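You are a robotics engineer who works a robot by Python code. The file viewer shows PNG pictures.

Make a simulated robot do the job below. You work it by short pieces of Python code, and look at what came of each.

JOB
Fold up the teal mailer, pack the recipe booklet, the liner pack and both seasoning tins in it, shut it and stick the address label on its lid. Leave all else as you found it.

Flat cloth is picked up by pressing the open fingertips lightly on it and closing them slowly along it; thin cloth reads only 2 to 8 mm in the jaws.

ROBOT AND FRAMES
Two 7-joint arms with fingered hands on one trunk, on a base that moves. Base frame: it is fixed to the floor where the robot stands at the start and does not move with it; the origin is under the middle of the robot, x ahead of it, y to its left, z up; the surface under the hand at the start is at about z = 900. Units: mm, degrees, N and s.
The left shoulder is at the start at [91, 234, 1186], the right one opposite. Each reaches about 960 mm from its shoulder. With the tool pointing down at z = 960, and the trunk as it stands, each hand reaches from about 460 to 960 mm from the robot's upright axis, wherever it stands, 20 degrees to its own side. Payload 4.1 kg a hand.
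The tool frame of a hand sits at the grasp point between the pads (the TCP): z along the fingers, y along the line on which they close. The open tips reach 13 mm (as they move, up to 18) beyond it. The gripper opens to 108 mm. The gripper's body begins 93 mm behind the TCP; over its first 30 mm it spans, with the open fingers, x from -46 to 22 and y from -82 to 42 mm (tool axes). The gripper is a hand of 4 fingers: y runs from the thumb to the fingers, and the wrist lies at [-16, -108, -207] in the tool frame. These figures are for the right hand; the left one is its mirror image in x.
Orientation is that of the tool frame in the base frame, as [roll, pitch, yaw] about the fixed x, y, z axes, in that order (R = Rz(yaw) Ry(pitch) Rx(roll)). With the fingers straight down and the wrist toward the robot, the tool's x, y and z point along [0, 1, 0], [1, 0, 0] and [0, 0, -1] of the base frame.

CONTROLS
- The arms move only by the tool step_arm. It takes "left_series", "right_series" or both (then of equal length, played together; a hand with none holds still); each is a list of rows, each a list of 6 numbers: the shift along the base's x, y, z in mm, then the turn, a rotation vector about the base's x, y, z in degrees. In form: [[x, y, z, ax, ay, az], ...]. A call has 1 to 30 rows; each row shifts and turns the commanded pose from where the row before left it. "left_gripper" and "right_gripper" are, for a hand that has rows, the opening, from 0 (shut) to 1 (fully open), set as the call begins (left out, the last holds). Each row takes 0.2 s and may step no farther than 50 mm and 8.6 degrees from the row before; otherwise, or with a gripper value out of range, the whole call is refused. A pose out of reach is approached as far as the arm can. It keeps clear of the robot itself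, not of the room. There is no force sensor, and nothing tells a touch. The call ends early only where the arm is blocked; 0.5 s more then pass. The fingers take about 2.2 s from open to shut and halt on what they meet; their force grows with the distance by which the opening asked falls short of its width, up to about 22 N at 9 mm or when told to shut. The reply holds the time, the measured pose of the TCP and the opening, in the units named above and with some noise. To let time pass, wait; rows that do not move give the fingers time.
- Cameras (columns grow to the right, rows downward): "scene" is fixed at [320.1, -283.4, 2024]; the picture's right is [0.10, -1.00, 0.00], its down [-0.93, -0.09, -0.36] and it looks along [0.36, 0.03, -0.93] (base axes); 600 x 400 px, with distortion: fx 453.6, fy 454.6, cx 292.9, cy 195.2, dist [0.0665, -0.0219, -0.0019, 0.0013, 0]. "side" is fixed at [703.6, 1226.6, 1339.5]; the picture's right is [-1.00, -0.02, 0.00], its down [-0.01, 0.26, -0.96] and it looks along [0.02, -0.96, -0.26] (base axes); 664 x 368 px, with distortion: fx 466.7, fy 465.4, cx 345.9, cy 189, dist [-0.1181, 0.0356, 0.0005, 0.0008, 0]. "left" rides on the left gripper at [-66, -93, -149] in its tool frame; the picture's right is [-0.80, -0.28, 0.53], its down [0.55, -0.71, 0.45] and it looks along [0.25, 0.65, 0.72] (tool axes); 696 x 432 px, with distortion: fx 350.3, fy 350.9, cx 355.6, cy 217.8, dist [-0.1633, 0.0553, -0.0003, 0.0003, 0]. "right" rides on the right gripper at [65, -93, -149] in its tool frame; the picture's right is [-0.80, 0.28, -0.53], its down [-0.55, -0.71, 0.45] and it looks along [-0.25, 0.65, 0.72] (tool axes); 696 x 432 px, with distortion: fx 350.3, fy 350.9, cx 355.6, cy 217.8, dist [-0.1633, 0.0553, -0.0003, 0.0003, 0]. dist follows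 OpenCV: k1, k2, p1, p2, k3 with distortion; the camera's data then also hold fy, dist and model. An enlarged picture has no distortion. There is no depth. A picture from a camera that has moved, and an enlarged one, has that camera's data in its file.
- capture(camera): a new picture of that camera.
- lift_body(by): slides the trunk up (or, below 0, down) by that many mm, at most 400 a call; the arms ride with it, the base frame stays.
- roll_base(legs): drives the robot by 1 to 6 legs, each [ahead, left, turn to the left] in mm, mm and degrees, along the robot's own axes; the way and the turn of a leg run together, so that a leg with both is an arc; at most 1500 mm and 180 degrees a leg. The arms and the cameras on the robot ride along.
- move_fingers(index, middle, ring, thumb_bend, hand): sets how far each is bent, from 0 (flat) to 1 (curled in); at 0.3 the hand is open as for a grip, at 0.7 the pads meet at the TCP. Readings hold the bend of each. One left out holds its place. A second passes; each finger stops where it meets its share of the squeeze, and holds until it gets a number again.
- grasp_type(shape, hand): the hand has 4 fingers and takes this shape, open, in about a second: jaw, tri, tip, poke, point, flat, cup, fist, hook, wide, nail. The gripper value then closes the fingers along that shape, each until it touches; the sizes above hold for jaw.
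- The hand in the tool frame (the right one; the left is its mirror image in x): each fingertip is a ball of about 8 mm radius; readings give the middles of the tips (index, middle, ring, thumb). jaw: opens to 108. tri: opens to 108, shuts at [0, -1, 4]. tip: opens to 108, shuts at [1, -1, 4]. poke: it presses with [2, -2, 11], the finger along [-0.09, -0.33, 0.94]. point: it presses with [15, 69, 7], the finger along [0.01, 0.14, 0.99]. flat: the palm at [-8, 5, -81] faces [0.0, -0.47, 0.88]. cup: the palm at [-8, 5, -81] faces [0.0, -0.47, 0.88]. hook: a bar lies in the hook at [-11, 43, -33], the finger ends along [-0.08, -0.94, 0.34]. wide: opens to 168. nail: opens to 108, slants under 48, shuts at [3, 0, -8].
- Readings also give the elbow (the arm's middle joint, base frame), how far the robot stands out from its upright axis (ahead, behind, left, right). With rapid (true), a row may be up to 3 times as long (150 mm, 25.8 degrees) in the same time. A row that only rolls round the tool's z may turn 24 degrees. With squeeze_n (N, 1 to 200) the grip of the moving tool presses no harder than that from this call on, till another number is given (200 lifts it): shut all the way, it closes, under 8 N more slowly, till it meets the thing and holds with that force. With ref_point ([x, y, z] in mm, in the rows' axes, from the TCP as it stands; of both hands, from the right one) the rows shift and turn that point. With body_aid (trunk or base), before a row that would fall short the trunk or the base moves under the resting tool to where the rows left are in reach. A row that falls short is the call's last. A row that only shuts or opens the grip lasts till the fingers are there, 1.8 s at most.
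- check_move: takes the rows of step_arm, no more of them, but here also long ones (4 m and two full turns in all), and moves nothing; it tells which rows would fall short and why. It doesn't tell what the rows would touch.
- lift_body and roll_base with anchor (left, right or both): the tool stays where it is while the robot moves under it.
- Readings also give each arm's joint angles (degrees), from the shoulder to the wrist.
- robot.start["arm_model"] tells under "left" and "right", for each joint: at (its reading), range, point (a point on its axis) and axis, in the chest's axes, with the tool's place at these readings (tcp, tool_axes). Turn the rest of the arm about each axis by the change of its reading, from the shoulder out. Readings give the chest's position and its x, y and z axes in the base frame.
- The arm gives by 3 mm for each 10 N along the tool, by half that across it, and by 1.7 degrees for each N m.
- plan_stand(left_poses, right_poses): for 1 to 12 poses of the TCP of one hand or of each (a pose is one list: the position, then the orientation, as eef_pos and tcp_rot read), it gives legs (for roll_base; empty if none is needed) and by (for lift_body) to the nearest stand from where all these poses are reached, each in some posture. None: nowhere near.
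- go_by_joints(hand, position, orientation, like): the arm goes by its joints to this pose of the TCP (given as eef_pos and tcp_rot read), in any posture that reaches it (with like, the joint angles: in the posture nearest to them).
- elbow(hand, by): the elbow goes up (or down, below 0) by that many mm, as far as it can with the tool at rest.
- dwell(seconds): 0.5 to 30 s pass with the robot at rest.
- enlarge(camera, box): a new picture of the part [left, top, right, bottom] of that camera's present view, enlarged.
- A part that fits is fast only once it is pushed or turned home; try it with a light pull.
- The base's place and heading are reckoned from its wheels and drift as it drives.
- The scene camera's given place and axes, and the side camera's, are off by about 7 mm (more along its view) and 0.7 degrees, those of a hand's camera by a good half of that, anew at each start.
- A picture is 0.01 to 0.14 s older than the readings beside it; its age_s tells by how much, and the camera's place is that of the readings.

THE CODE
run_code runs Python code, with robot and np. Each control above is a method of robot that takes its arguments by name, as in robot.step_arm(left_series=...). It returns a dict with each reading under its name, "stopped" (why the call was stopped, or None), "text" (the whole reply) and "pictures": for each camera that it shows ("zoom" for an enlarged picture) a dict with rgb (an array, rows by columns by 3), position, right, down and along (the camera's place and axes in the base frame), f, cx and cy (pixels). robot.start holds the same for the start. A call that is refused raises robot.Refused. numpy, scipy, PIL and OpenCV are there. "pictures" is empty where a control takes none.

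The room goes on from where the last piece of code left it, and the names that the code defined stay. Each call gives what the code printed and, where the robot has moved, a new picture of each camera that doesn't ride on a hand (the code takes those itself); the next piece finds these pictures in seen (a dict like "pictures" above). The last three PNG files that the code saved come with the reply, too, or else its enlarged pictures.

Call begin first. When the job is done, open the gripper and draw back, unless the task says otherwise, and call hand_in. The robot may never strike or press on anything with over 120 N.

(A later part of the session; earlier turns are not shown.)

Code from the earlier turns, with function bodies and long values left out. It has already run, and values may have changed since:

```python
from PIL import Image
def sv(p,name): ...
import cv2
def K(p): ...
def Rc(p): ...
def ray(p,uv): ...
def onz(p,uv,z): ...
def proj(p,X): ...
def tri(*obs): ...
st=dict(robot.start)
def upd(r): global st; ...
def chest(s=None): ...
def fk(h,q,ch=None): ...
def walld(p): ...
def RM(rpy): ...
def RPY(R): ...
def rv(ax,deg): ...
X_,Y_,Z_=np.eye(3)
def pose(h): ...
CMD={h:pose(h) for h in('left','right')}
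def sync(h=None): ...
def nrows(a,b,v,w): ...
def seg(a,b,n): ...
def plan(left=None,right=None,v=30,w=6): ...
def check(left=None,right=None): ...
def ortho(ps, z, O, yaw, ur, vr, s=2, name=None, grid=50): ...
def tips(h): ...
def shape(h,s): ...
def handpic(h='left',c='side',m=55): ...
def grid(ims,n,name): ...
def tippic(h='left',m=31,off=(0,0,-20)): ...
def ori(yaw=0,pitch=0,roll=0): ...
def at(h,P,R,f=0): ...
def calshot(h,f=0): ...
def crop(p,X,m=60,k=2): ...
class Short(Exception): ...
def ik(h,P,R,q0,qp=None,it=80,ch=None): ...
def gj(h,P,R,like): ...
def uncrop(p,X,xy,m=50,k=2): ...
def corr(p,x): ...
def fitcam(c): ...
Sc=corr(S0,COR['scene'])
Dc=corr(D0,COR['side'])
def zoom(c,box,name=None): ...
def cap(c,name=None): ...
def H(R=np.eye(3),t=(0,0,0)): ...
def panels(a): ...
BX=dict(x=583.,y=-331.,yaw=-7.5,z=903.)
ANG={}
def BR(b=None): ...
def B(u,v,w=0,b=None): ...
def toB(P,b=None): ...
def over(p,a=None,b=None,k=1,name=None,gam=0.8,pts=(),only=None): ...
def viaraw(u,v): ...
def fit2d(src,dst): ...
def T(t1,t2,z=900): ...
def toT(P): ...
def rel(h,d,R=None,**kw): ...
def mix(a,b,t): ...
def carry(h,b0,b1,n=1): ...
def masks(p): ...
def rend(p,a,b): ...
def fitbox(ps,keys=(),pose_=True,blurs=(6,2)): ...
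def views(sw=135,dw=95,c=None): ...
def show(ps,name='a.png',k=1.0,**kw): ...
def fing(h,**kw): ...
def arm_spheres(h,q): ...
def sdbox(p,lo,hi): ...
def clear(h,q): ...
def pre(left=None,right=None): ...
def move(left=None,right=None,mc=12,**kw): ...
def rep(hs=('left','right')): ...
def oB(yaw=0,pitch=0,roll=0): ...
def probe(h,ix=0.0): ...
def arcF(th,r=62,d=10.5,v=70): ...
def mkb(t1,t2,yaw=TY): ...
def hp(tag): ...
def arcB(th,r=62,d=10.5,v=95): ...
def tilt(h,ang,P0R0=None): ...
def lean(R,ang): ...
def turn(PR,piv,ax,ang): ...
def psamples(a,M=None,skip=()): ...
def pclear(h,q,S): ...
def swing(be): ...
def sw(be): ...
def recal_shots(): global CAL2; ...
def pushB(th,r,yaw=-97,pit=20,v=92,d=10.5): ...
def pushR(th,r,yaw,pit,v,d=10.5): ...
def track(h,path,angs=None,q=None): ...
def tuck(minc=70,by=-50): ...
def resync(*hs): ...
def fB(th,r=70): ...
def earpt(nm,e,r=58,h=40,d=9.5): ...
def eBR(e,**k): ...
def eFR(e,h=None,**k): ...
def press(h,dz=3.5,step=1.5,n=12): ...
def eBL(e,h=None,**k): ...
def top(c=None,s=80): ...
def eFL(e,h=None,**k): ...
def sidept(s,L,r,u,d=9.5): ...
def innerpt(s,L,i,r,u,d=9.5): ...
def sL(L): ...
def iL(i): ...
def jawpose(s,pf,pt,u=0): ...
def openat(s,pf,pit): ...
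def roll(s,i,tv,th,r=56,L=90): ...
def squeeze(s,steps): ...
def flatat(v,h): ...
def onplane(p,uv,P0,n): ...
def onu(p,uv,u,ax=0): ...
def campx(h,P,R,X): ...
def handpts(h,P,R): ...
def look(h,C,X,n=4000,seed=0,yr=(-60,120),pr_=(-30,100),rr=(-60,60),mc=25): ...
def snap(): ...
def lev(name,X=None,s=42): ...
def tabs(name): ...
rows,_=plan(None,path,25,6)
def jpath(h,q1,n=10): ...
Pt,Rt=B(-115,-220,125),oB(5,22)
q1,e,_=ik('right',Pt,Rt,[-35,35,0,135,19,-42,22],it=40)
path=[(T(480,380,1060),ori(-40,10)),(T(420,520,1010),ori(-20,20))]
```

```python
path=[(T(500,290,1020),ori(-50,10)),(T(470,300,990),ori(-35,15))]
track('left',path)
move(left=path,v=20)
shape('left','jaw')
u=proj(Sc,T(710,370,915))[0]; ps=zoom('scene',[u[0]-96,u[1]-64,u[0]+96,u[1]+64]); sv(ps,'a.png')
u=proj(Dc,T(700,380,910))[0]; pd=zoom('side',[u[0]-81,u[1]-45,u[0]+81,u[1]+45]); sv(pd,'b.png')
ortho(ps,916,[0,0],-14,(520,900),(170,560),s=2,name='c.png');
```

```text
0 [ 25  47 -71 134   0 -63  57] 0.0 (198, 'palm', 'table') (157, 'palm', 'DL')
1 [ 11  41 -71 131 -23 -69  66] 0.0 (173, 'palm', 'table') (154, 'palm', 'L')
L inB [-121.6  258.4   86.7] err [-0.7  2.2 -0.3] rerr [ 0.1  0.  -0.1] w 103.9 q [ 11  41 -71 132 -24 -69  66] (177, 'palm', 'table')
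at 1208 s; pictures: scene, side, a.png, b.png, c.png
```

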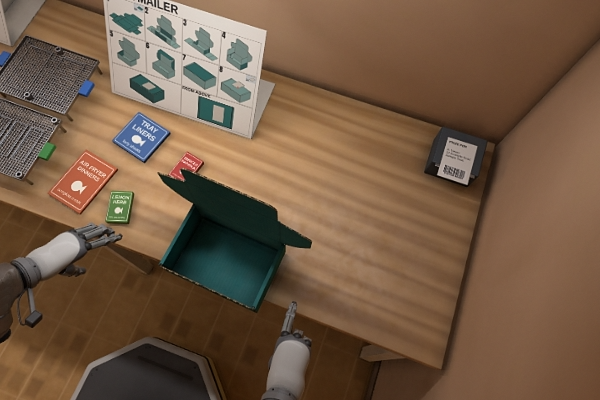

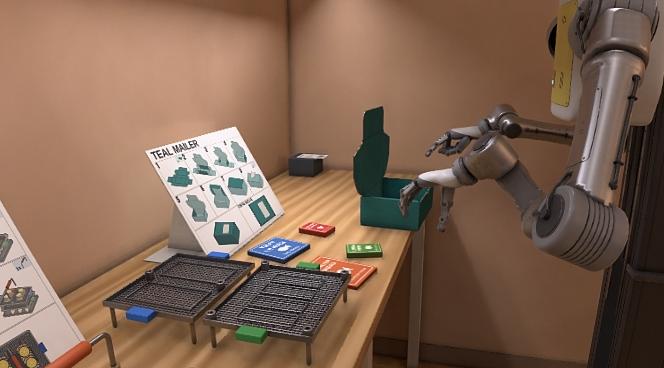

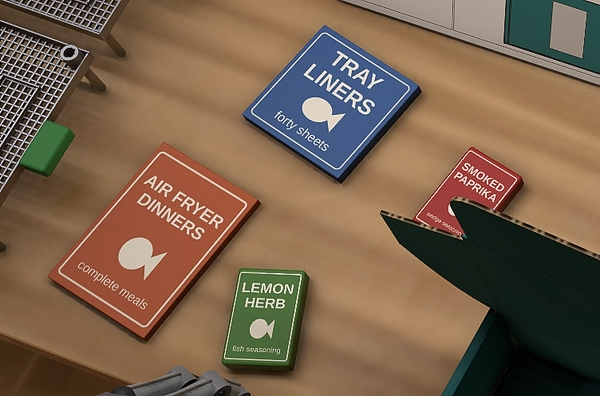

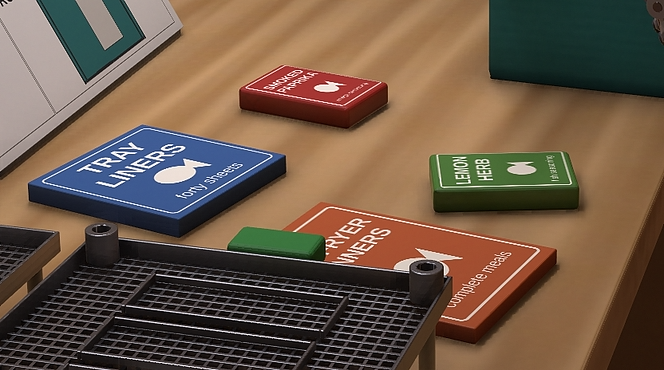

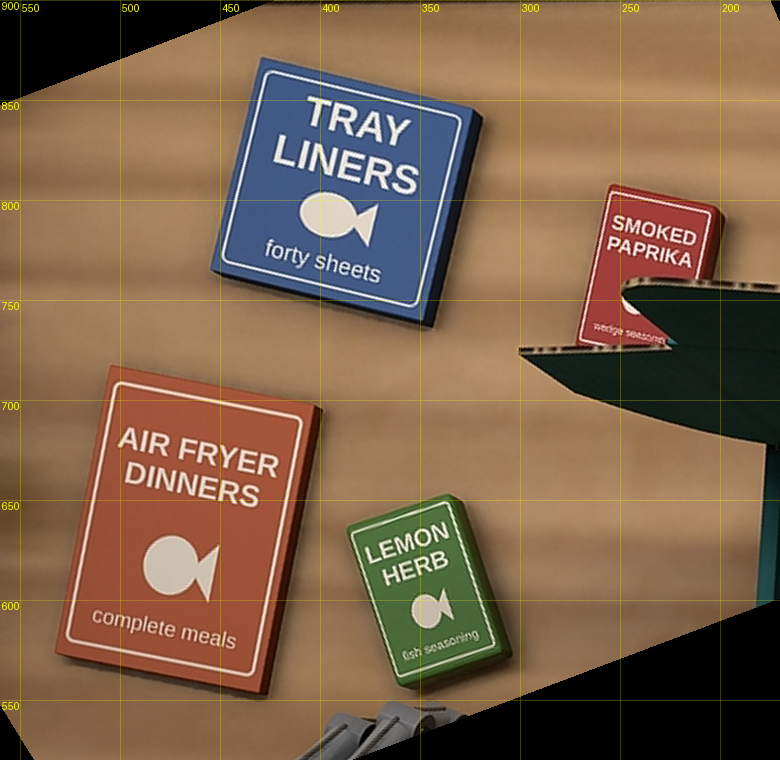

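```python
obs={'liner':[((325,25),(28,184)),((419,86),(143,125)),((339,180),(286,156)),((243,114),(180,218))],
'book':[((259,201),(322,201)),((144,339),(556,250)),((48,276),(476,326))],
'green':[((238,268),(433,188)),((306,270),(430,154)),((290,366),(570,151)),((222,362),(580,186))],
'red':[((470,146),(239,90)),((522,176),(283,65))]}
for k,L in obs.items():
    Xs=[]
    for a,b in L:
        X,e=tri((ps,a),(pd,b)); Xs.append(toT(X)); print(k,toT(X).round(1),e)
    Xs=np.array(Xs); print('  sides',np.linalg.norm(np.diff(np.vstack([Xs,Xs[:1]]),axis=0),axis=1).round(1))
# heights from the side camera: top and foot of near corners
for k,(t,b) in dict(liner=((180,218),(181,236)),book=((476,326),(475,342)),green=((579,187),(578,209)),red=((351,110),(350,128))).items():
    F=onz(pd,b,900); o,v=ray(pd,t); d=np.linalg.norm((F-o)[:2])/np.linalg.norm(v[:2]); print(k,'h',(o+v*d)[2]-900,toT(F).round(1))
```

```text
liner [873.  430.8 911.3] [0.4, 0.4]
liner [846.8 324.7 911.7] [0.3, 0.3]
liner [740.8 349.4 910.8] [0.7, 0.7]
liner [766.6 455.6 912.4] [0.4, 0.4]
  sides [109.3 108.8 109.3 109.2]
book [699.2 405.  908.9] [0.5, 0.5]
book [555.4 434.  908.3] [1.0, 1.0]
book [575.2 535.5 910.2] [0.3, 0.3]
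  sides [146.8 103.4 180.1]
green [636.9 388.  916.7] [1.2, 1.2]
green [654.6 334.6 915.6] [0.1, 0.1]
green [574.4 307.5 915.6] [0.2, 0.2]
green [557.9 360.5 916. ] [0.3, 0.3]
  sides [56.3 84.6 55.5 83.7]
red [808.  256.2 915. ] [0.2, 0.2]
red [797.  201.8 915.5] [0.7, 0.7]
  sides [55.4 55.4]
liner h 10.937841027380387 [767.4 452.7 900. ]
book h 8.726123620626481 [576.7 532.7 900. ]
green h 13.748384200020723 [559.2 357.1 900. ]
red h 12.389512291957658 [727.3 266.8 900. ]
at 1208 s; pictures: none, as the robot has not moved
```

```python
IT=dict(book=(637.2,470.3,-25.4,147,103.5,9),liner=(806.8,390.1,-27.1,109,109,11),green=(606,347.6,4.9,84,56,15),red=(761.3,237.3,-25.4,84,56,15))
path=[(T(540,400,1030),ori(-30,5)),(T(637,470,1000),ori(-25.4,0))]
track('left',path)
move(left=path,v=20)
shape('left','wide'); upd(robot.dwell(seconds=2))
for g in (1,0.93,0.87,0.8,0.72,0.62):
    move(left=CMD['left'],lg=g,quiet=True); upd(robot.dwell(seconds=0.8))
    print(g,st['left_grip_width'],st['left_fingertips'])
move(left=CMD['left'],lg=0.93,quiet=True); upd(robot.dwell(seconds=1.2))
u=proj(Dc,T(637,470,1020))[0]; pd=zoom('side',[u[0]-108,u[1]-60,u[0]+108,u[1]+60]); sv(pd,'b.png')
```

```text
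0 [ 21  55 -59 135   7 -70  65] 0.0 (184, 'palm', 'racks') (193, 'palm', 'DL')
1 [ 28  57 -56 117  23 -60  59] 0.0 (118, 'palm', 'racks') (225, 'palm', 'DL')
L inB [ 37.4 435.5  95.5] err [ 0.2  0.2 -1.5] rerr [ 0.2 -0.1 -0.1] w 102.9 q [ 28  57 -56 118  22 -60  59] (119, 'palm', 'racks')
1 167.7 [[-8.7, 91.7, -19.6], [11.0, 91.1, -19.5], [27.7, 92.1, -23.2], [11.1, -90.3, -15.7]]
0.93 156.9 [[-9.1, 86.2, -12.5], [10.0, 86.6, -12.6], [27.8, 86.1, -16.5], [9.6, -86.3, -14.1]]
0.87 146.8 [[-8.8, 80.2, -8.7], [10.0, 81.9, -8.9], [27.7, 81.8, -11.9], [9.2, -81.0, -7.9]]
0.8 134.1 [[-8.8, 73.8, -4.4], [9.9, 75.3, -3.1], [28.1, 75.9, -7.4], [9.5, -73.9, -5.5]]
0.72 120.6 [[-8.6, 67.9, 0.3], [10.0, 67.9, -0.1], [26.9, 68.7, -3.3], [8.1, -67.1, -1.7]]
0.62 105.1 [[-8.3, 58.4, 5.2], [9.9, 58.6, 4.3], [26.3, 59.9, -0.2], [6.5, -59.1, 3.0]]
at 1228 s; pictures: scene, side, b.png
```

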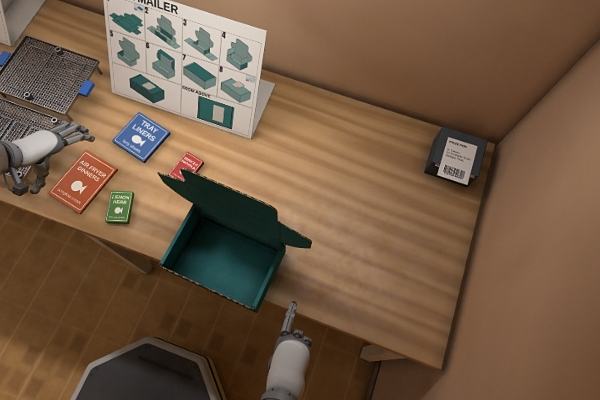

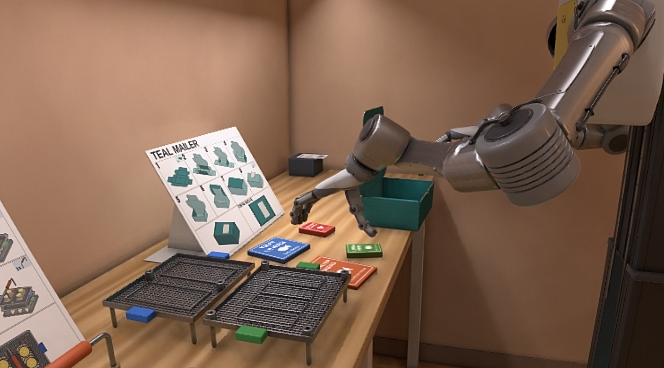

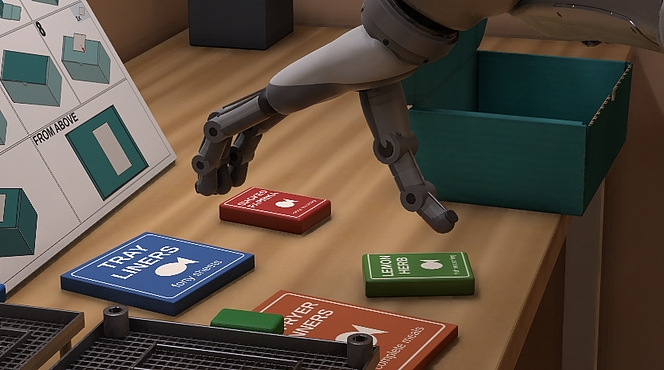

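```python
for uv in [(74,133),(48,178),(22,167)]: print('handle',toT(onz(ps,uv,945)).round())
move(left=CMD['left'],lg=0.68,quiet=True); upd(robot.dwell(seconds=1.5)); print(st['left_grip_width'],st['left_fingertips'])
def toolrot(R,ax,a): return R@rv(ax,a)
Rb=toolrot(ori(-115.4,0),Y_,-3)
tl=np.array(st['left_fingertips'])
for a in(-4,0,4): print(a,((toolrot(ori(-115.4,0),Y_,a)@tl.T).T[:,2]).round(1))
```

```text
handle [689. 561. 945.]
handle [645. 559. 945.]
handle [646. 584. 945.]
113.3 [[-8.2, 63.8, 1.8], [9.4, 65.2, 2.7], [26.9, 66.0, -1.0], [7.6, -64.7, 0.0]]
-4 [-1.2 -3.3 -0.9 -0.5]
0 [-1.8 -2.7  1.   0. ]
4 [-2.4 -2.   2.9  0.5]
at 1231 s; pictures: scene, side
```

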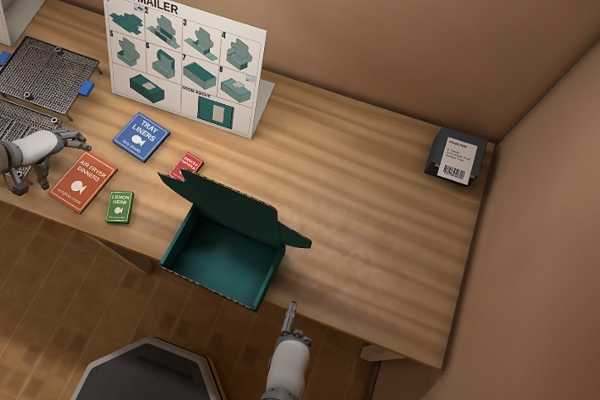

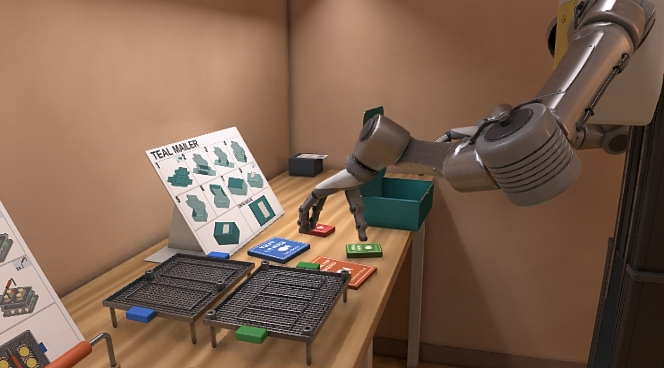

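```python
def gp(yaw,pitch=1,a=-2): return toolrot(ori(yaw,pitch),Y_,a)
Rb=gp(-115.4); c=IT['book']
def tcpfor(C,R,z,off=(6.5,0,0)):
    P=np.array(C,float)-R@np.array(off,float); P[2]=z; return (P,R)
path=[tcpfor(T(c[0],c[1],0),Rb,990),tcpfor(T(c[0],c[1],0),Rb,930)]
track('left',path)
move(left=path,v=15)
print(toT(tips('left')[0]).round(1),toT(tips('left')[2]).round(1),toT(tips('left')[3]).round(1))
u=proj(Sc,T(637,470,915))[0]; p=zoom('scene',[u[0]-60,u[1]-40,u[0]+60,u[1]+40]); sv(p,'a.png')
u=proj(Dc,T(637,470,930))[0]; p=zoom('side',[u[0]-81,u[1]-45,u[0]+81,u[1]+45]); sv(p,'b.png')
cap('left','c.png');
```

```text
0 [ 54  58 -70  91 115 -59 -73] 0.0 (115, 'palm', 'racks') (215, 'palm', 'DL')
1 [ 51  53 -71  83 113 -58 -78] 0.0 (65, 'palm', 'racks') (217, 'palm', 'DL')
L inB [ 31.5 439.3  26.8] err [ 1.3  2.5 -0.2] rerr [ 0.  -0.1  0.1] w 113.3 q [ 51  54 -71  85 113 -57 -78] (65, 'palm', 'racks')
[610.9 413.4 929.3] [645.  404.4 930.9] [651.6 536.3 928.5]
at 1236 s; pictures: scene, side, a.png, b.png, c.png
```

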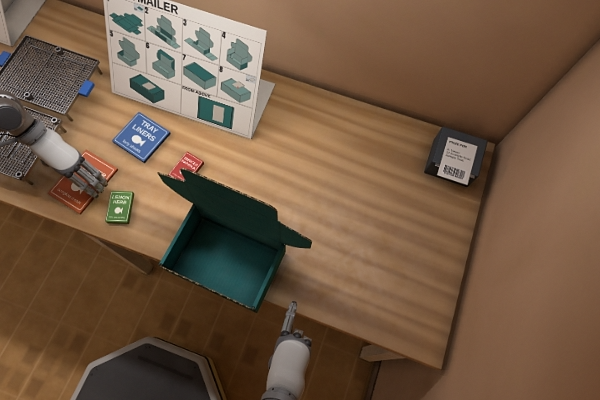

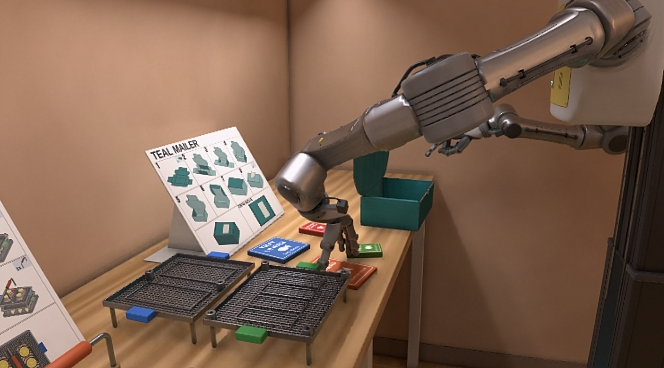

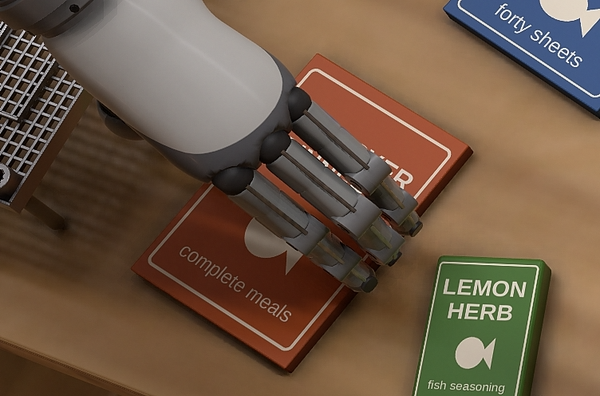

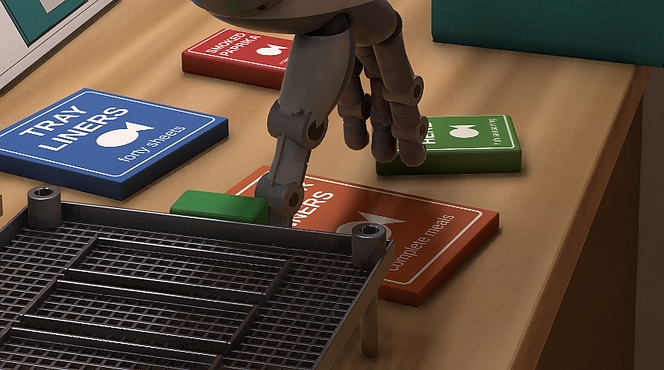

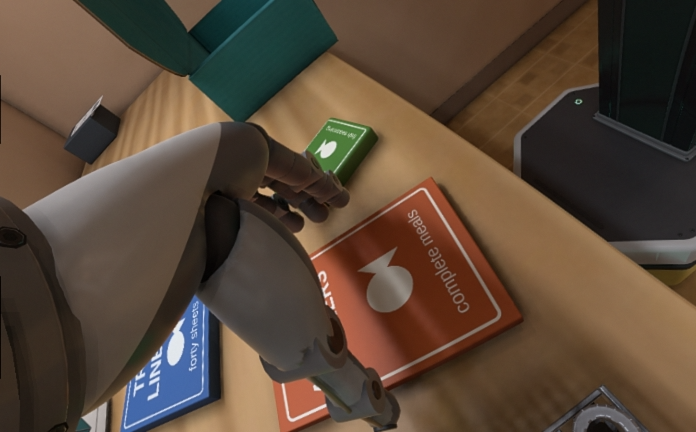

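```python
move(left=tcpfor(T(c[0],c[1]-1.5,0),Rb,925),lg=0.705,v=4,quiet=True); upd(robot.dwell(seconds=0.5))
move(left=tcpfor(T(c[0],c[1]-1.5,0),Rb,911),v=4)
def pressT(h,dz=2.0,step=1.0,n=10):
    for i in range(n):
        rel(h,[0,0,-step],quiet=True,tol=16); e=pose(h)[0][2]-CMD[h][0][2]
        if e>dz: break
    print('press',i,round(e,1),'tcp z',pose(h)[0][2],'tips z',tips(h)[:,2].round(1))
pressT('left')
print(st['left_grip_width'],[toT(t).round(1).tolist() for t in tips('left')])
```

```text
L inB [ 31.4 435.6   6.8] err [ 0.5  0.5 -1.2] rerr [ 0.  -0.1  0.1] w 116.2 q [ 50  52 -71  82 113 -57 -79] (53, 'cuff', 'racks')
press 4 2.3 tcp z 908.3 tips z [907.5 907.9 911.  907.9]
118.2 [[609.6, 412.6, 907.5], [626.8, 405.7, 907.9], [644.7, 399.7, 911.0], [650.4, 532.8, 907.9]]
at 1241 s; pictures: scene, side
```

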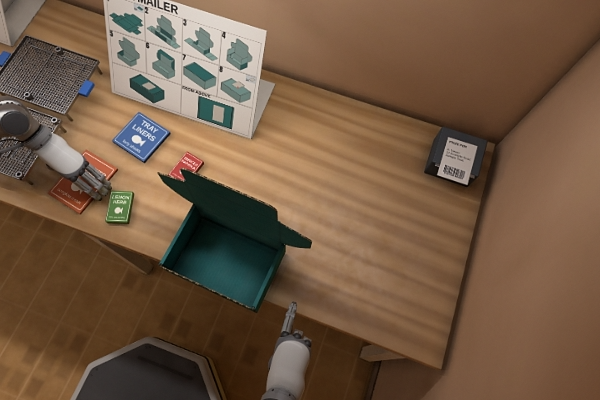

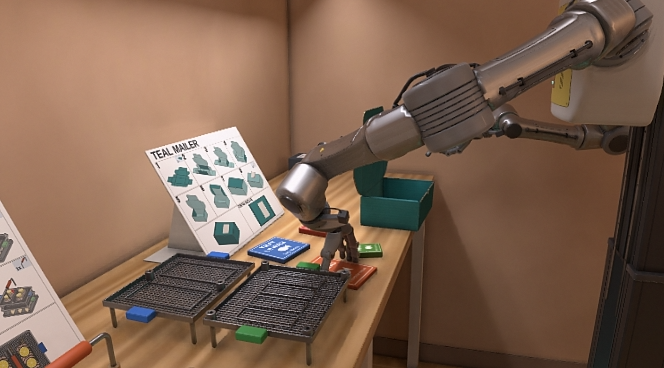

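```python
move(left=tcpfor(T(c[0],c[1]-1,0),Rb,909.5),v=4,quiet=True)
move(left=tcpfor(T(c[0],c[1]-1,0),Rb,911.3),lg=0.5,v=1,quiet=True,squeeze_n=14); upd(robot.dwell(seconds=1.5))
print(st['left_grip_width'],pose('left')[0]-CMD['left'][0],[toT(t).round(1).tolist() for t in tips('left')])
move(left=tcpfor(T(c[0],c[1]-1,0),Rb,930),v=4,quiet=True); upd(robot.dwell(seconds=1))
print(st['left_grip_width'],st['left_fingertips'])
u=proj(Dc,T(637,470,930))[0]; p=zoom('side',[u[0]-81,u[1]-45,u[0]+81,u[1]+45]); sv(p,'b.png')
cap('left','c.png');
```

```text
101.8 [1.5 0.6 0.6] [[612.6, 419.2, 909.9], [629.7, 414.8, 908.8], [647.4, 411.8, 911.5], [650.4, 530.1, 908.5]]
99.2 [[-8.7, 55.0, 5.4], [8.8, 56.0, 3.9], [26.1, 51.2, 0.2], [6.6, -61.1, 2.0]]
at 1247 s; pictures: scene, side, b.png, c.png
```

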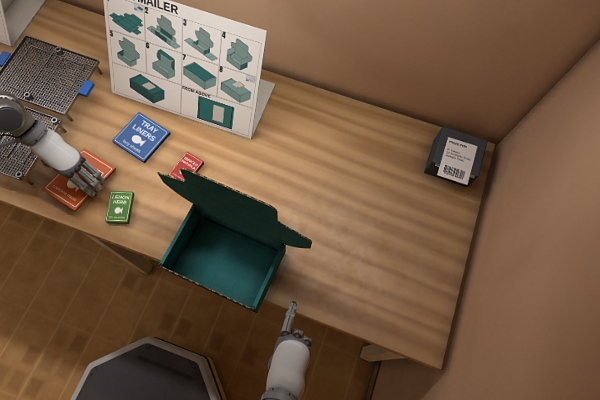

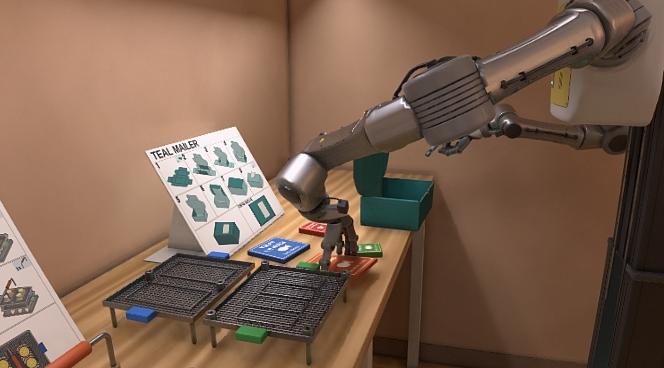

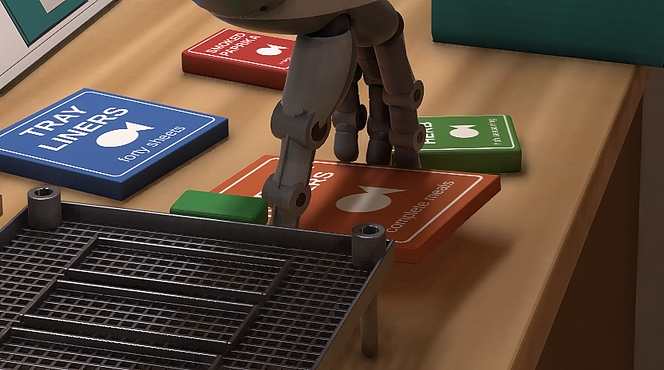

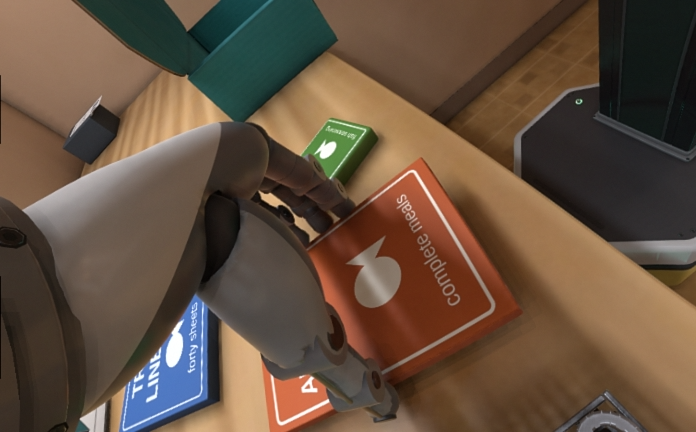

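```python
upd(robot.dwell(seconds=2)); print(st['left_grip_width'],st['left_fingertips'])
u=proj(Dc,T(637,470,930))[0]; pd=zoom('side',[u[0]-81,u[1]-45,u[0]+81,u[1]+45]); sv(pd,'b.png')
u=proj(Sc,T(637,470,925))[0]; ps2=zoom('scene',[u[0]-60,u[1]-40,u[0]+60,u[1]+40]); sv(ps2,'a.png')
```

```text
99.2 [[-8.7, 55.0, 5.4], [8.8, 56.0, 3.9], [26.1, 51.2, 0.2], [6.6, -61.1, 2.0]]
at 1249 s; pictures: scene, side, b.png, a.png
```

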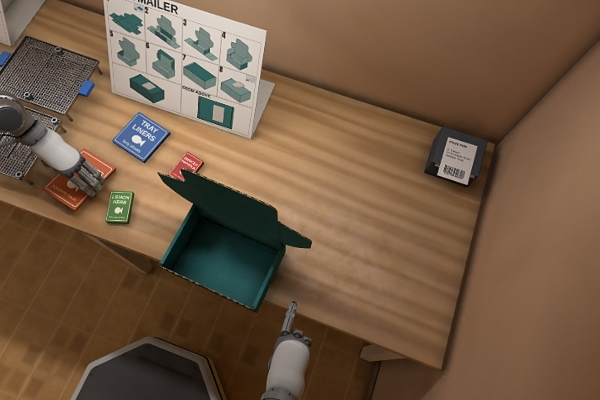

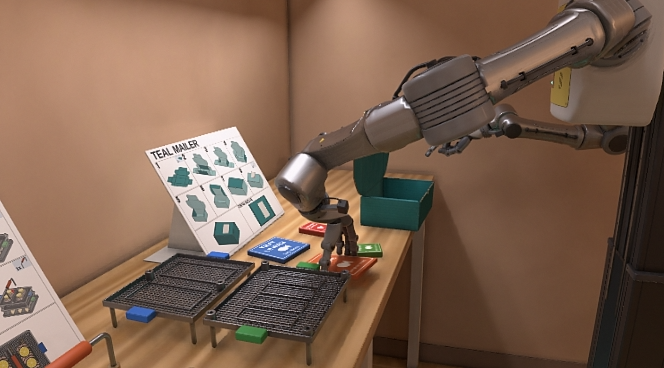

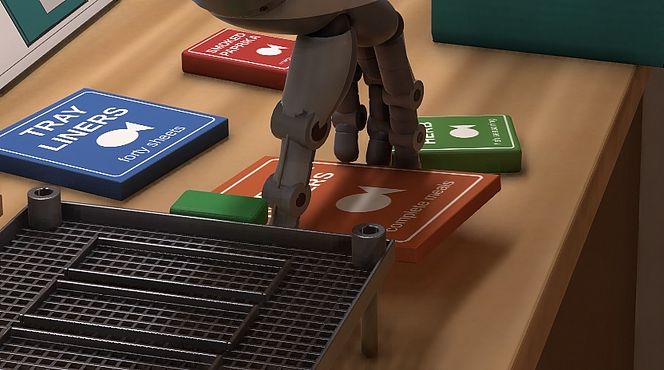

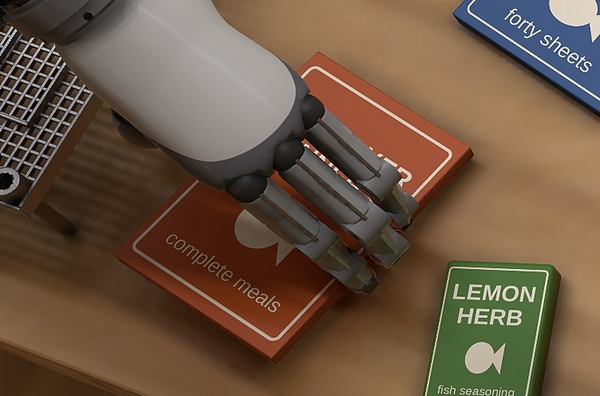

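```python
Xs=[]
for a,b in [((470,148),(268,157)),((272,357),(500,175)),((114,252),(416,250))]:
    X,e=tri((ps2,a),(pd,b)); Xs.append(X); print(toT(X).round(1),e)
Xs=np.array(Xs); P,R=pose('left'); print(((Xs-P)@R).round(1))
d=Xs[0]-Xs[1]; print('tilt',np.degrees(np.arcsin(d[2]/np.linalg.norm(d))),np.linalg.norm(d)); d=Xs[2]-Xs[1]; print('tilt2',np.degrees(np.arcsin(d[2]/np.linalg.norm(d))))
```

```text
[697.1 407.6 915.1] [0.6, 0.6]
[555.1 436.4 931.9] [0.2, 0.2]
[576.  539.5 933.2] [0.2, 0.2]
[[ 78.8  51.3  10.9]
 [-66.5  51.1  -1. ]
 [-66.3 -54.1  -3.9]]
tilt -6.598387066369046 145.8288323447988
tilt2 0.7444906814803085
at 1249 s; pictures: none, as the robot has not moved
```

```python
v=views(); fitbox(v,keys=(),pose_=True)
# held item frame in tool axes
ex=(Xs[0]-Xs[1]); ex/=np.linalg.norm(ex); ey=Xs[2]-Xs[1]; ey-=ex*(ex@ey); ey/=np.linalg.norm(ey); ez=np.cross(ex,ey)
Mt=R.T@np.array([ex,ey,ez]).T; ct=R.T@((Xs[0]+Xs[2])/2-ez*9-P); print(ez,ct)
def hold(C,yaw):  # item bottom centre at C, long axis at world yaw
    Rr=rv(Z_,yaw)@Mt.T; return (np.array(C)-Rr@ct,Rr)
yb=BX['yaw']+90
t=hold(B(-4,0,100),yb); print(toB(t[0]),RPY(t[1]))
path=[hold(T(637,469,985),-25.4),hold(T(610,440,1005),10),hold(T(585,340,1008),55),hold(B(-8,220,105),yb),hold(B(-5,0,105),yb)]
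track('left',path+[hold(B(-4,0,0),yb)])
```

```text
box T [574.7  37.8] yaw -16.9 {'F': 87, 'B': 91, 'DL': 0, 'T': 0, 'BR': 90, 'FR': 90, 'BL': 89, 'FL': 91, 'L': 90, 'Li': 180, 'Ls': 84, 'R': 90, 'Ri': 180, 'Rs': 90}
[ 0.1 -0.1  1. ] [ 5.5 -1.6 12.5]
[ -2.7  -6.5 112. ] [178.4  -4.7  73.3]
0 [ 52  62 -68  98 111 -52 -73] 0.0 (122, 'palm', 'racks') (216, 'palm', 'DL')
1 [ 45  68 -73 120  59 -33   0] 0.0 (155, 'palm', 'racks') (191, 'palm', 'DL')
2 [ 31  42 -63 126  11 -79  58] 0.0 (196, 'fore', 'racks') (101, 'palm', 'DL')
3 [  34   23  -66  118    2 -100   72] 0.0 (157, 'elbow', 'racks') (53, 'palm', 'DL')
4 [  45   -6  -72   88    2 -101   80] 0.0 (197, 'palm', 'table') (48, 'palm', 'T')
5 [ 41  -6 -79  74  -1 -87  85] 0.0 (92, 'palm', 'table') (41, 'palm', 'F')
at 1249 s; pictures: 2226_zoom.png, 2227_zoom.png
```

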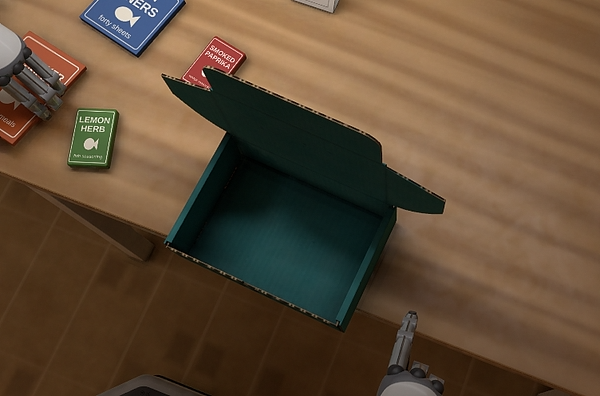

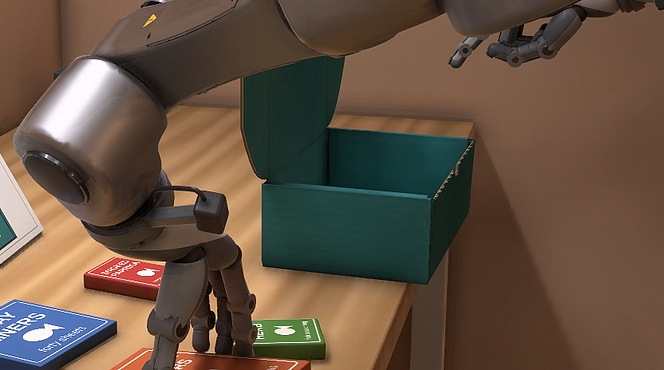

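```python
move(left=(CMD['left'][0]+np.array([0,0,30]),CMD['left'][1]),v=8,quiet=True)
path=[hold(T(637,465,985),-25.4),hold(T(610,440,1005),10),hold(T(585,345,1008),55),hold(B(-22,230,105),yb),hold(B(-18,0,105),yb),hold(B(-5,0,100),yb)]
move(left=path,v=12,w=3.5)
print(st['left_grip_width'],st['left_fingertips'])
p=top(B(0,0,80),70); sv(p,'a.png'); cap('left','b.png')
v=views(dw=70,c=B(0,0,110)); sv(v[1],'c.png')
```

```text
L inB [ -5.9  -5.6 109.5] err [-1.9  1.6 -2.5] rerr [0.1 0.2 0. ] w 84.3 q [  50   -3  -77   90    8 -100   87] (192, 'palm', 'table')
84.3 [[-8.6, 48.3, 4.2], [9.6, 49.5, 4.0], [26.5, 49.6, -0.1], [6.3, -48.8, 3.6]]
at 1264 s; pictures: scene, side, a.png, b.png, c.png
```

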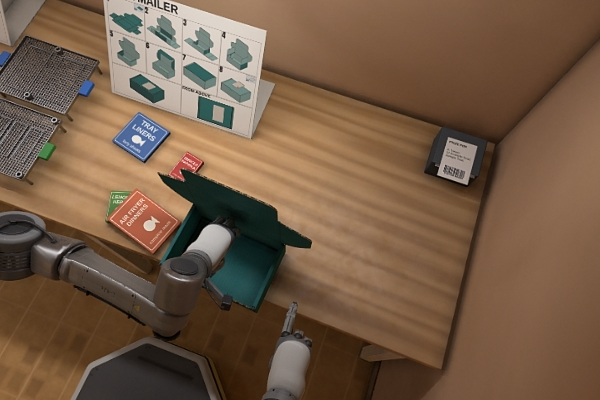

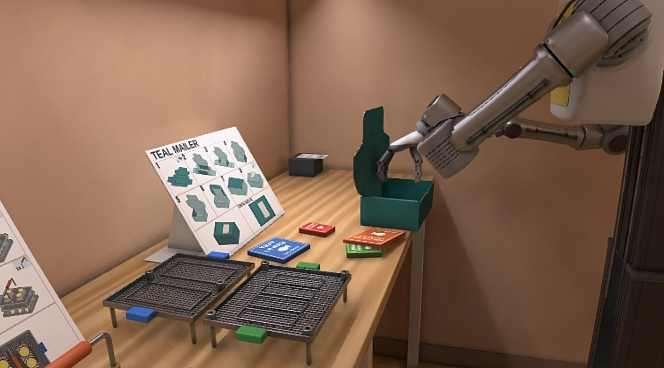

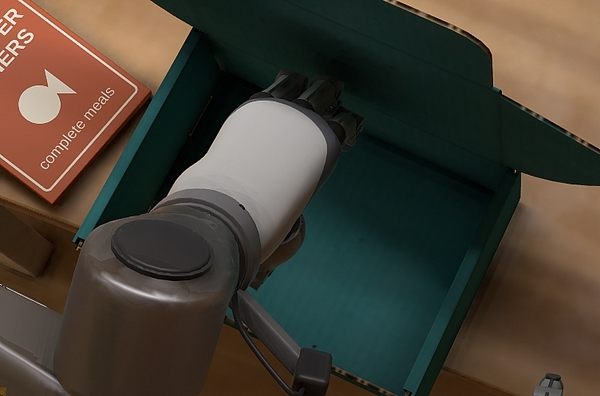

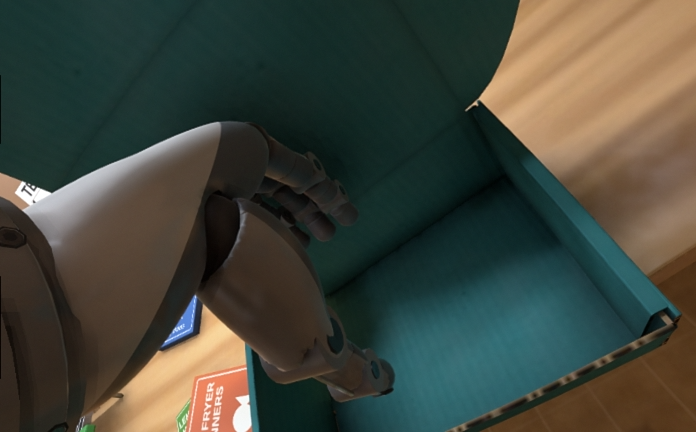

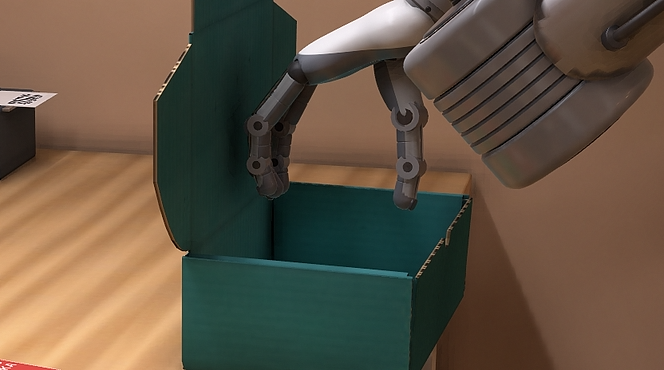

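```python
u=proj(Sc,T(590,290,915))[0]; ps2=zoom('scene',[u[0]-60,u[1]-40,u[0]+60,u[1]+40]); sv(ps2,'a.png')
u=proj(Dc,T(590,290,920))[0]; pd=zoom('side',[u[0]-54,u[1]-30,u[0]+54,u[1]+30]); sv(pd,'b.png')
```

```text
at 1264 s; pictures: a.png, b.png
```

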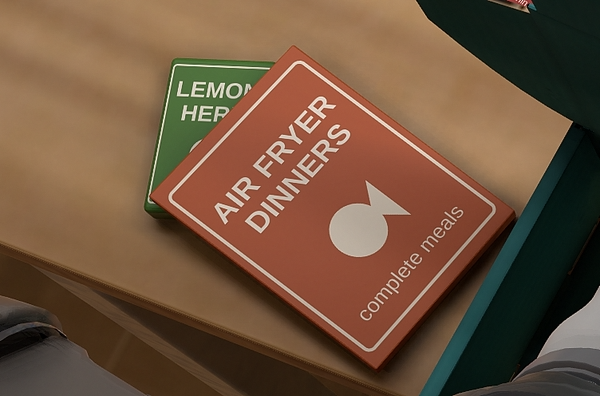

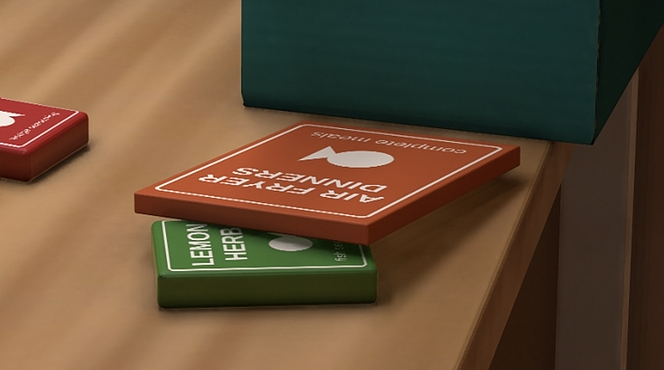

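```python
Xs=[]
for a,b in [((293,46),(135,194)),((513,209),(317,117)),((377,368),(521,146)),((151,196),(369,225))]:
    X,e=tri((ps2,a),(pd,b)); Xs.append(X); print(toT(X).round(1),e)
Xs=np.array(Xs); print(np.linalg.norm(np.diff(np.vstack([Xs,Xs[:1]]),axis=0),axis=1).round(1))
for a,b in [((172,58),(160,280)),((144,207),(376,273))]:
    X,e=tri((ps2,a),(pd,b)); print('tin',toT(X).round(1),e)
print('box left wall',toT(B(-82,123,0)).round(),toT(B(82,123,0)).round())
```

```text
[663.2 328.2 923.3] [0.4, 0.4]
[622.2 186.2 911.8] [2.6, 2.6]
[524.9 212.6 916. ] [0.0, 0.0]
[563.  353.6 930.4] [0.1, 0.1]
[148.3 100.9 146.8 103.6]
tin [636.7 388.4 913.8] [0.0, 0.0]
tin [558.7 361.9 914.5] [0.2, 0.2]
box left wall [499. 165. 903.] [663. 156. 903.]
at 1264 s; pictures: none, as the robot has not moved
```

```python
A_,B_,C_,D_=Xs; B_=A_+C_-D_
ex=((A_-B_)+(D_-C_))/2; ex/=np.linalg.norm(ex); ey=((A_-D_)+(B_-C_))/2; ey-=ex*(ex@ey); ey/=np.linalg.norm(ey); ez=np.cross(ex,ey)
Fr=np.array([ex,ey,ez]).T; cm=(A_+C_)/2+ez*4.5; print(ez.round(3),toT(cm))
Rg=Fr@rv(Y_,-8); off=np.array([8.0,0,3.6])
G=(cm-Rg@off,Rg)
tl=np.array([[-8.5,58,4.8],[9.5,58.5,4.0],[26.3,59.5,0],[6.5,-59,3.0]])
print([(Fr.T@(G[0]+Rg@t-cm)).round(1).tolist() for t in tl],[round((G[0]+Rg@t)[2],1) for t in tl])
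move(left=CMD['left'],lg=0.705,quiet=True)
path=[(B(-30,0,120),CMD['left'][1]),(B(-30,200,120),CMD['left'][1]),(G[0]+np.array([0,0,70])-T(20,0,0),Rg),(G[0]+np.array([0,0,25]),Rg)]
track('left',path+[G])
move(left=path,v=15)
print(st['left_grip_width'],[(Fr.T@(t-cm)).round(1).tolist() for t in tips('left')])
cap('left','c.png');
u=proj(Dc,T(590,290,940))[0]; pd=zoom('side',[u[0]-72,u[1]-40,u[0]+72,u[1]+40]); sv(pd,'b.png')
```

```text
[-0.   0.1 -1. ] [593.9 270.9 915.2]
[[-16.5, 58.0, -1.1], [1.4, 58.5, 0.6], [18.6, 59.5, -1.0], [-1.4, -59.0, -0.8]] [np.float64(910.7), np.float64(910.7), np.float64(913.9), np.float64(920.0)]
0 [  48   -2  -78   95    7 -104   87] 0.0 (200, 'palm', 'table') (74, 'palm', 'T')
1 [  40   26  -75  122    5 -102   83] 0.0 (159, 'elbow', 'racks') (74, 'palm', 'DL')
2 [ 38  36 -71 120  16 -80  73] 0.0 (164, 'palm', 'table') (58, 'palm', 'DL')
3 [ 37  34 -72 111  14 -72  72] 0.0 (119, 'palm', 'table') (44, 'palm', 'DL')
4 [ 35  33 -73 108  12 -69  72] 0.0 (94, 'palm', 'table') (53, 'palm', 'DL')
L inB [  7.8 227.2  40.8] err [ 2.2  0.5 -0.3] rerr [ 0.3 -0.  -0.1] w 118.8 q [ 38  35 -74 112  14 -72  74] (121, 'palm', 'table')
118.8 [[-12.6, 67.0, -29.3], [5.1, 66.9, -25.3], [23.8, 66.3, -28.0], [4.5, -66.2, -28.8]]
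at 1271 s; pictures: scene, side, c.png, b.png
```

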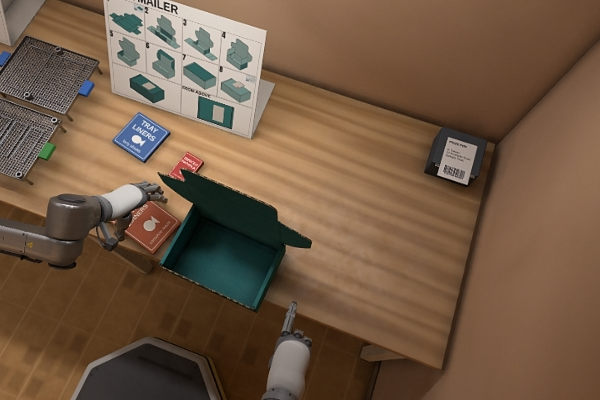

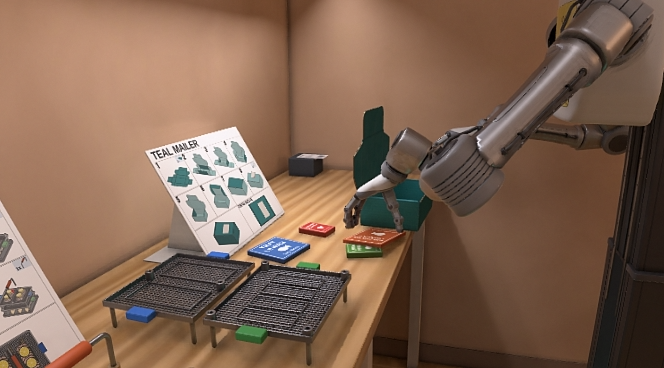

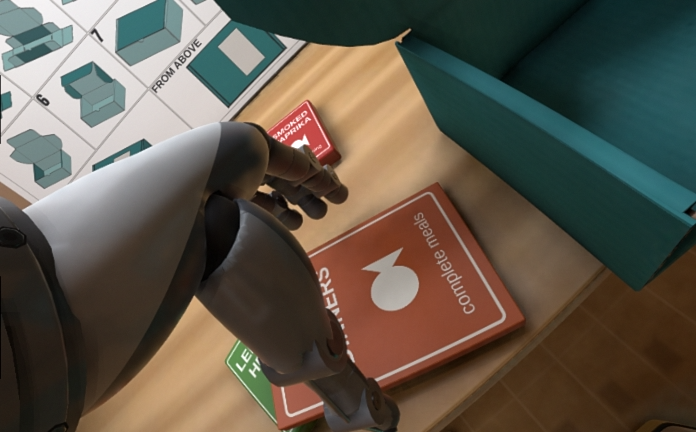

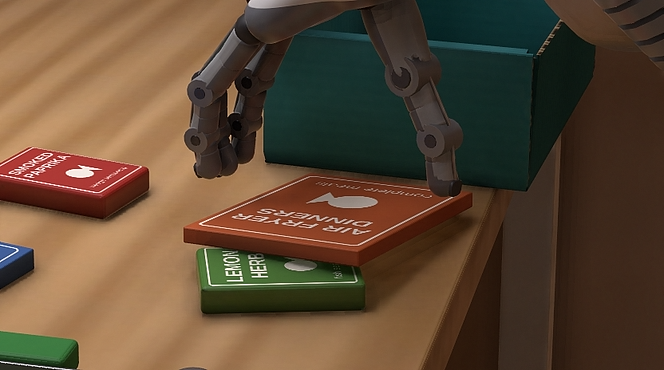

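```python
G2=(G[0]+ez*1.0,Rg)
move(left=[(G2[0]-ez*20,Rg),G2],v=5)
print([(Fr.T@(t-cm)).round(1).tolist() for t in tips('left')])
move(left=G2,lg=0.52,quiet=True,squeeze_n=16); upd(robot.dwell(seconds=1.5))
print(st['left_grip_width'],[(Fr.T@(t-cm)).round(1).tolist() for t in tips('left')],pose('left')[0]-CMD['left'][0])
move(left=(G2[0]+np.array([0,0,25])-T(8,0,0),Rg),v=4,quiet=True); upd(robot.dwell(seconds=1.5))
print(st['left_grip_width'],st['left_fingertips'])
cap('left','c.png');
u=proj(Dc,T(590,290,940))[0]; pd=zoom('side',[u[0]-54,u[1]-30,u[0]+54,u[1]+30]); sv(pd,'b.png')
u=proj(Sc,T(590,280,935))[0]; ps2=zoom('scene',[u[0]-60,u[1]-40,u[0]+60,u[1]+40]); sv(ps2,'a.png')
```

```text
L inB [  6.6 227.1  13.9] err [ 1.   0.6 -1.2] rerr [ 0.3 -0.  -0.1] w 118.8 q [ 37  34 -76 108  12 -69  74] (94, 'palm', 'table')
[[-15.6, 67.7, -2.6], [2.1, 67.6, 1.5], [20.8, 67.0, -1.2], [1.5, -65.4, -2.0]]
101.4 [[-14.9, 54.0, -0.8], [3.3, 55.9, 1.1], [21.2, 57.0, -0.2], [0.6, -61.9, -2.3]] [0.5 1.7 0.9]
101.4 [[-8.8, 54.5, 4.5], [9.5, 56.4, 4.0], [27.1, 57.5, 0.3], [6.5, -61.4, 1.4]]
at 1279 s; pictures: scene, side, c.png, b.png, a.png
```

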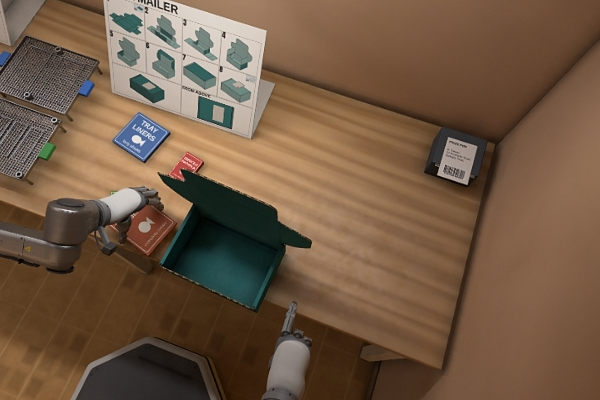

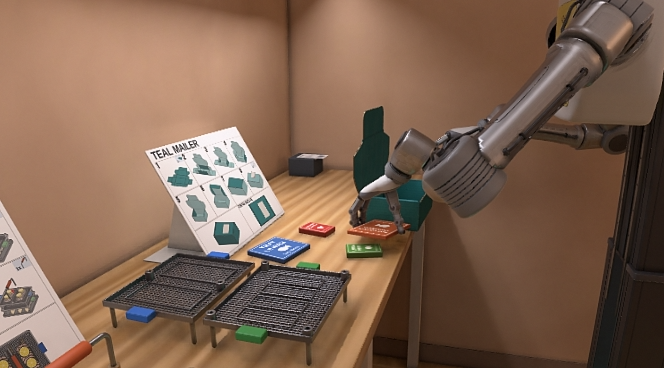

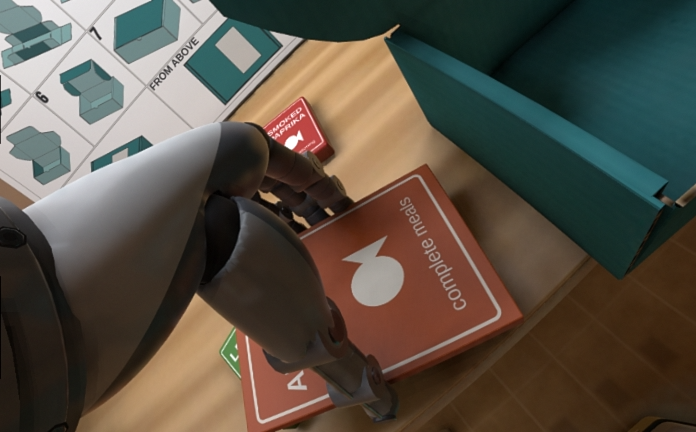

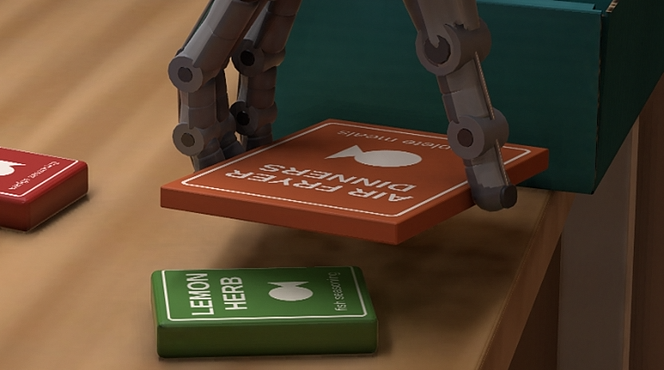

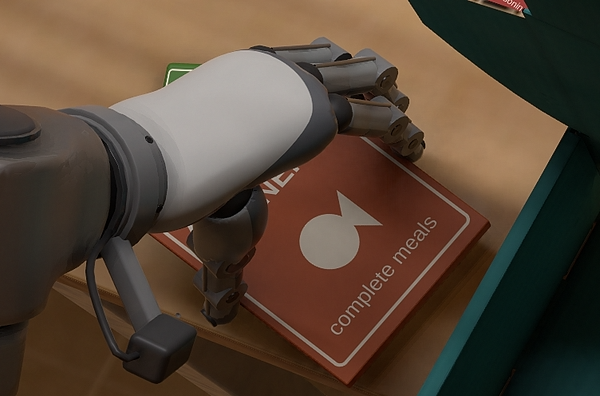

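```python
def inhand():
    z=zoom('left',[380,140,560,400]); return z
z0=inhand(); g0=cv2.cvtColor(np.asarray(z0['rgb']).astype(np.uint8),cv2.COLOR_RGB2GRAY)
P,R=G2; Mt=R.T@np.array([ex,-ey,-ez]).T; ct=R.T@(cm+ez*4.5-P)+np.array([0,-2.5,-1]); print(Mt.round(2),ct)
yb=BX['yaw']+90
move(left=hold(B(-15,232,32),yb),v=5,w=2)
for k in range(3):
    move(left=hold(B(-15,250,36),yb),v=15,w=2,quiet=True); move(left=hold(B(-15,232,32),yb),v=15,w=2,quiet=True)
print(st['left_grip_width'],st['left_fingertips'])
z1=inhand()
Image.fromarray(np.hstack([z0['rgb'],z1['rgb']]).astype(np.uint8)).save('a.png')
u=proj(Dc,B(-15,232,45))[0]; pd=zoom('side',[u[0]-54,u[1]-30,u[0]+54,u[1]+30]); sv(pd,'b.png')
```

```text
[[ 1.   0.  -0.1]
 [-0.  -1.   0. ]
 [-0.1  0.  -1. ]] [ 8.5 -2.5  6.1]
L inB [-12.7 225.4  38.8] err [ 0.   0.9 -0.4] rerr [ 0.1  0.1 -0.1] w 101.5 q [ 31  34 -73 114   3 -75  86] (116, 'palm', 'table')
101.3 [[-8.8, 54.5, 4.5], [10.0, 56.2, 3.6], [27.1, 57.5, 0.3], [6.5, -61.4, 1.4]]
at 1286 s; pictures: scene, side, a.png, b.png
```

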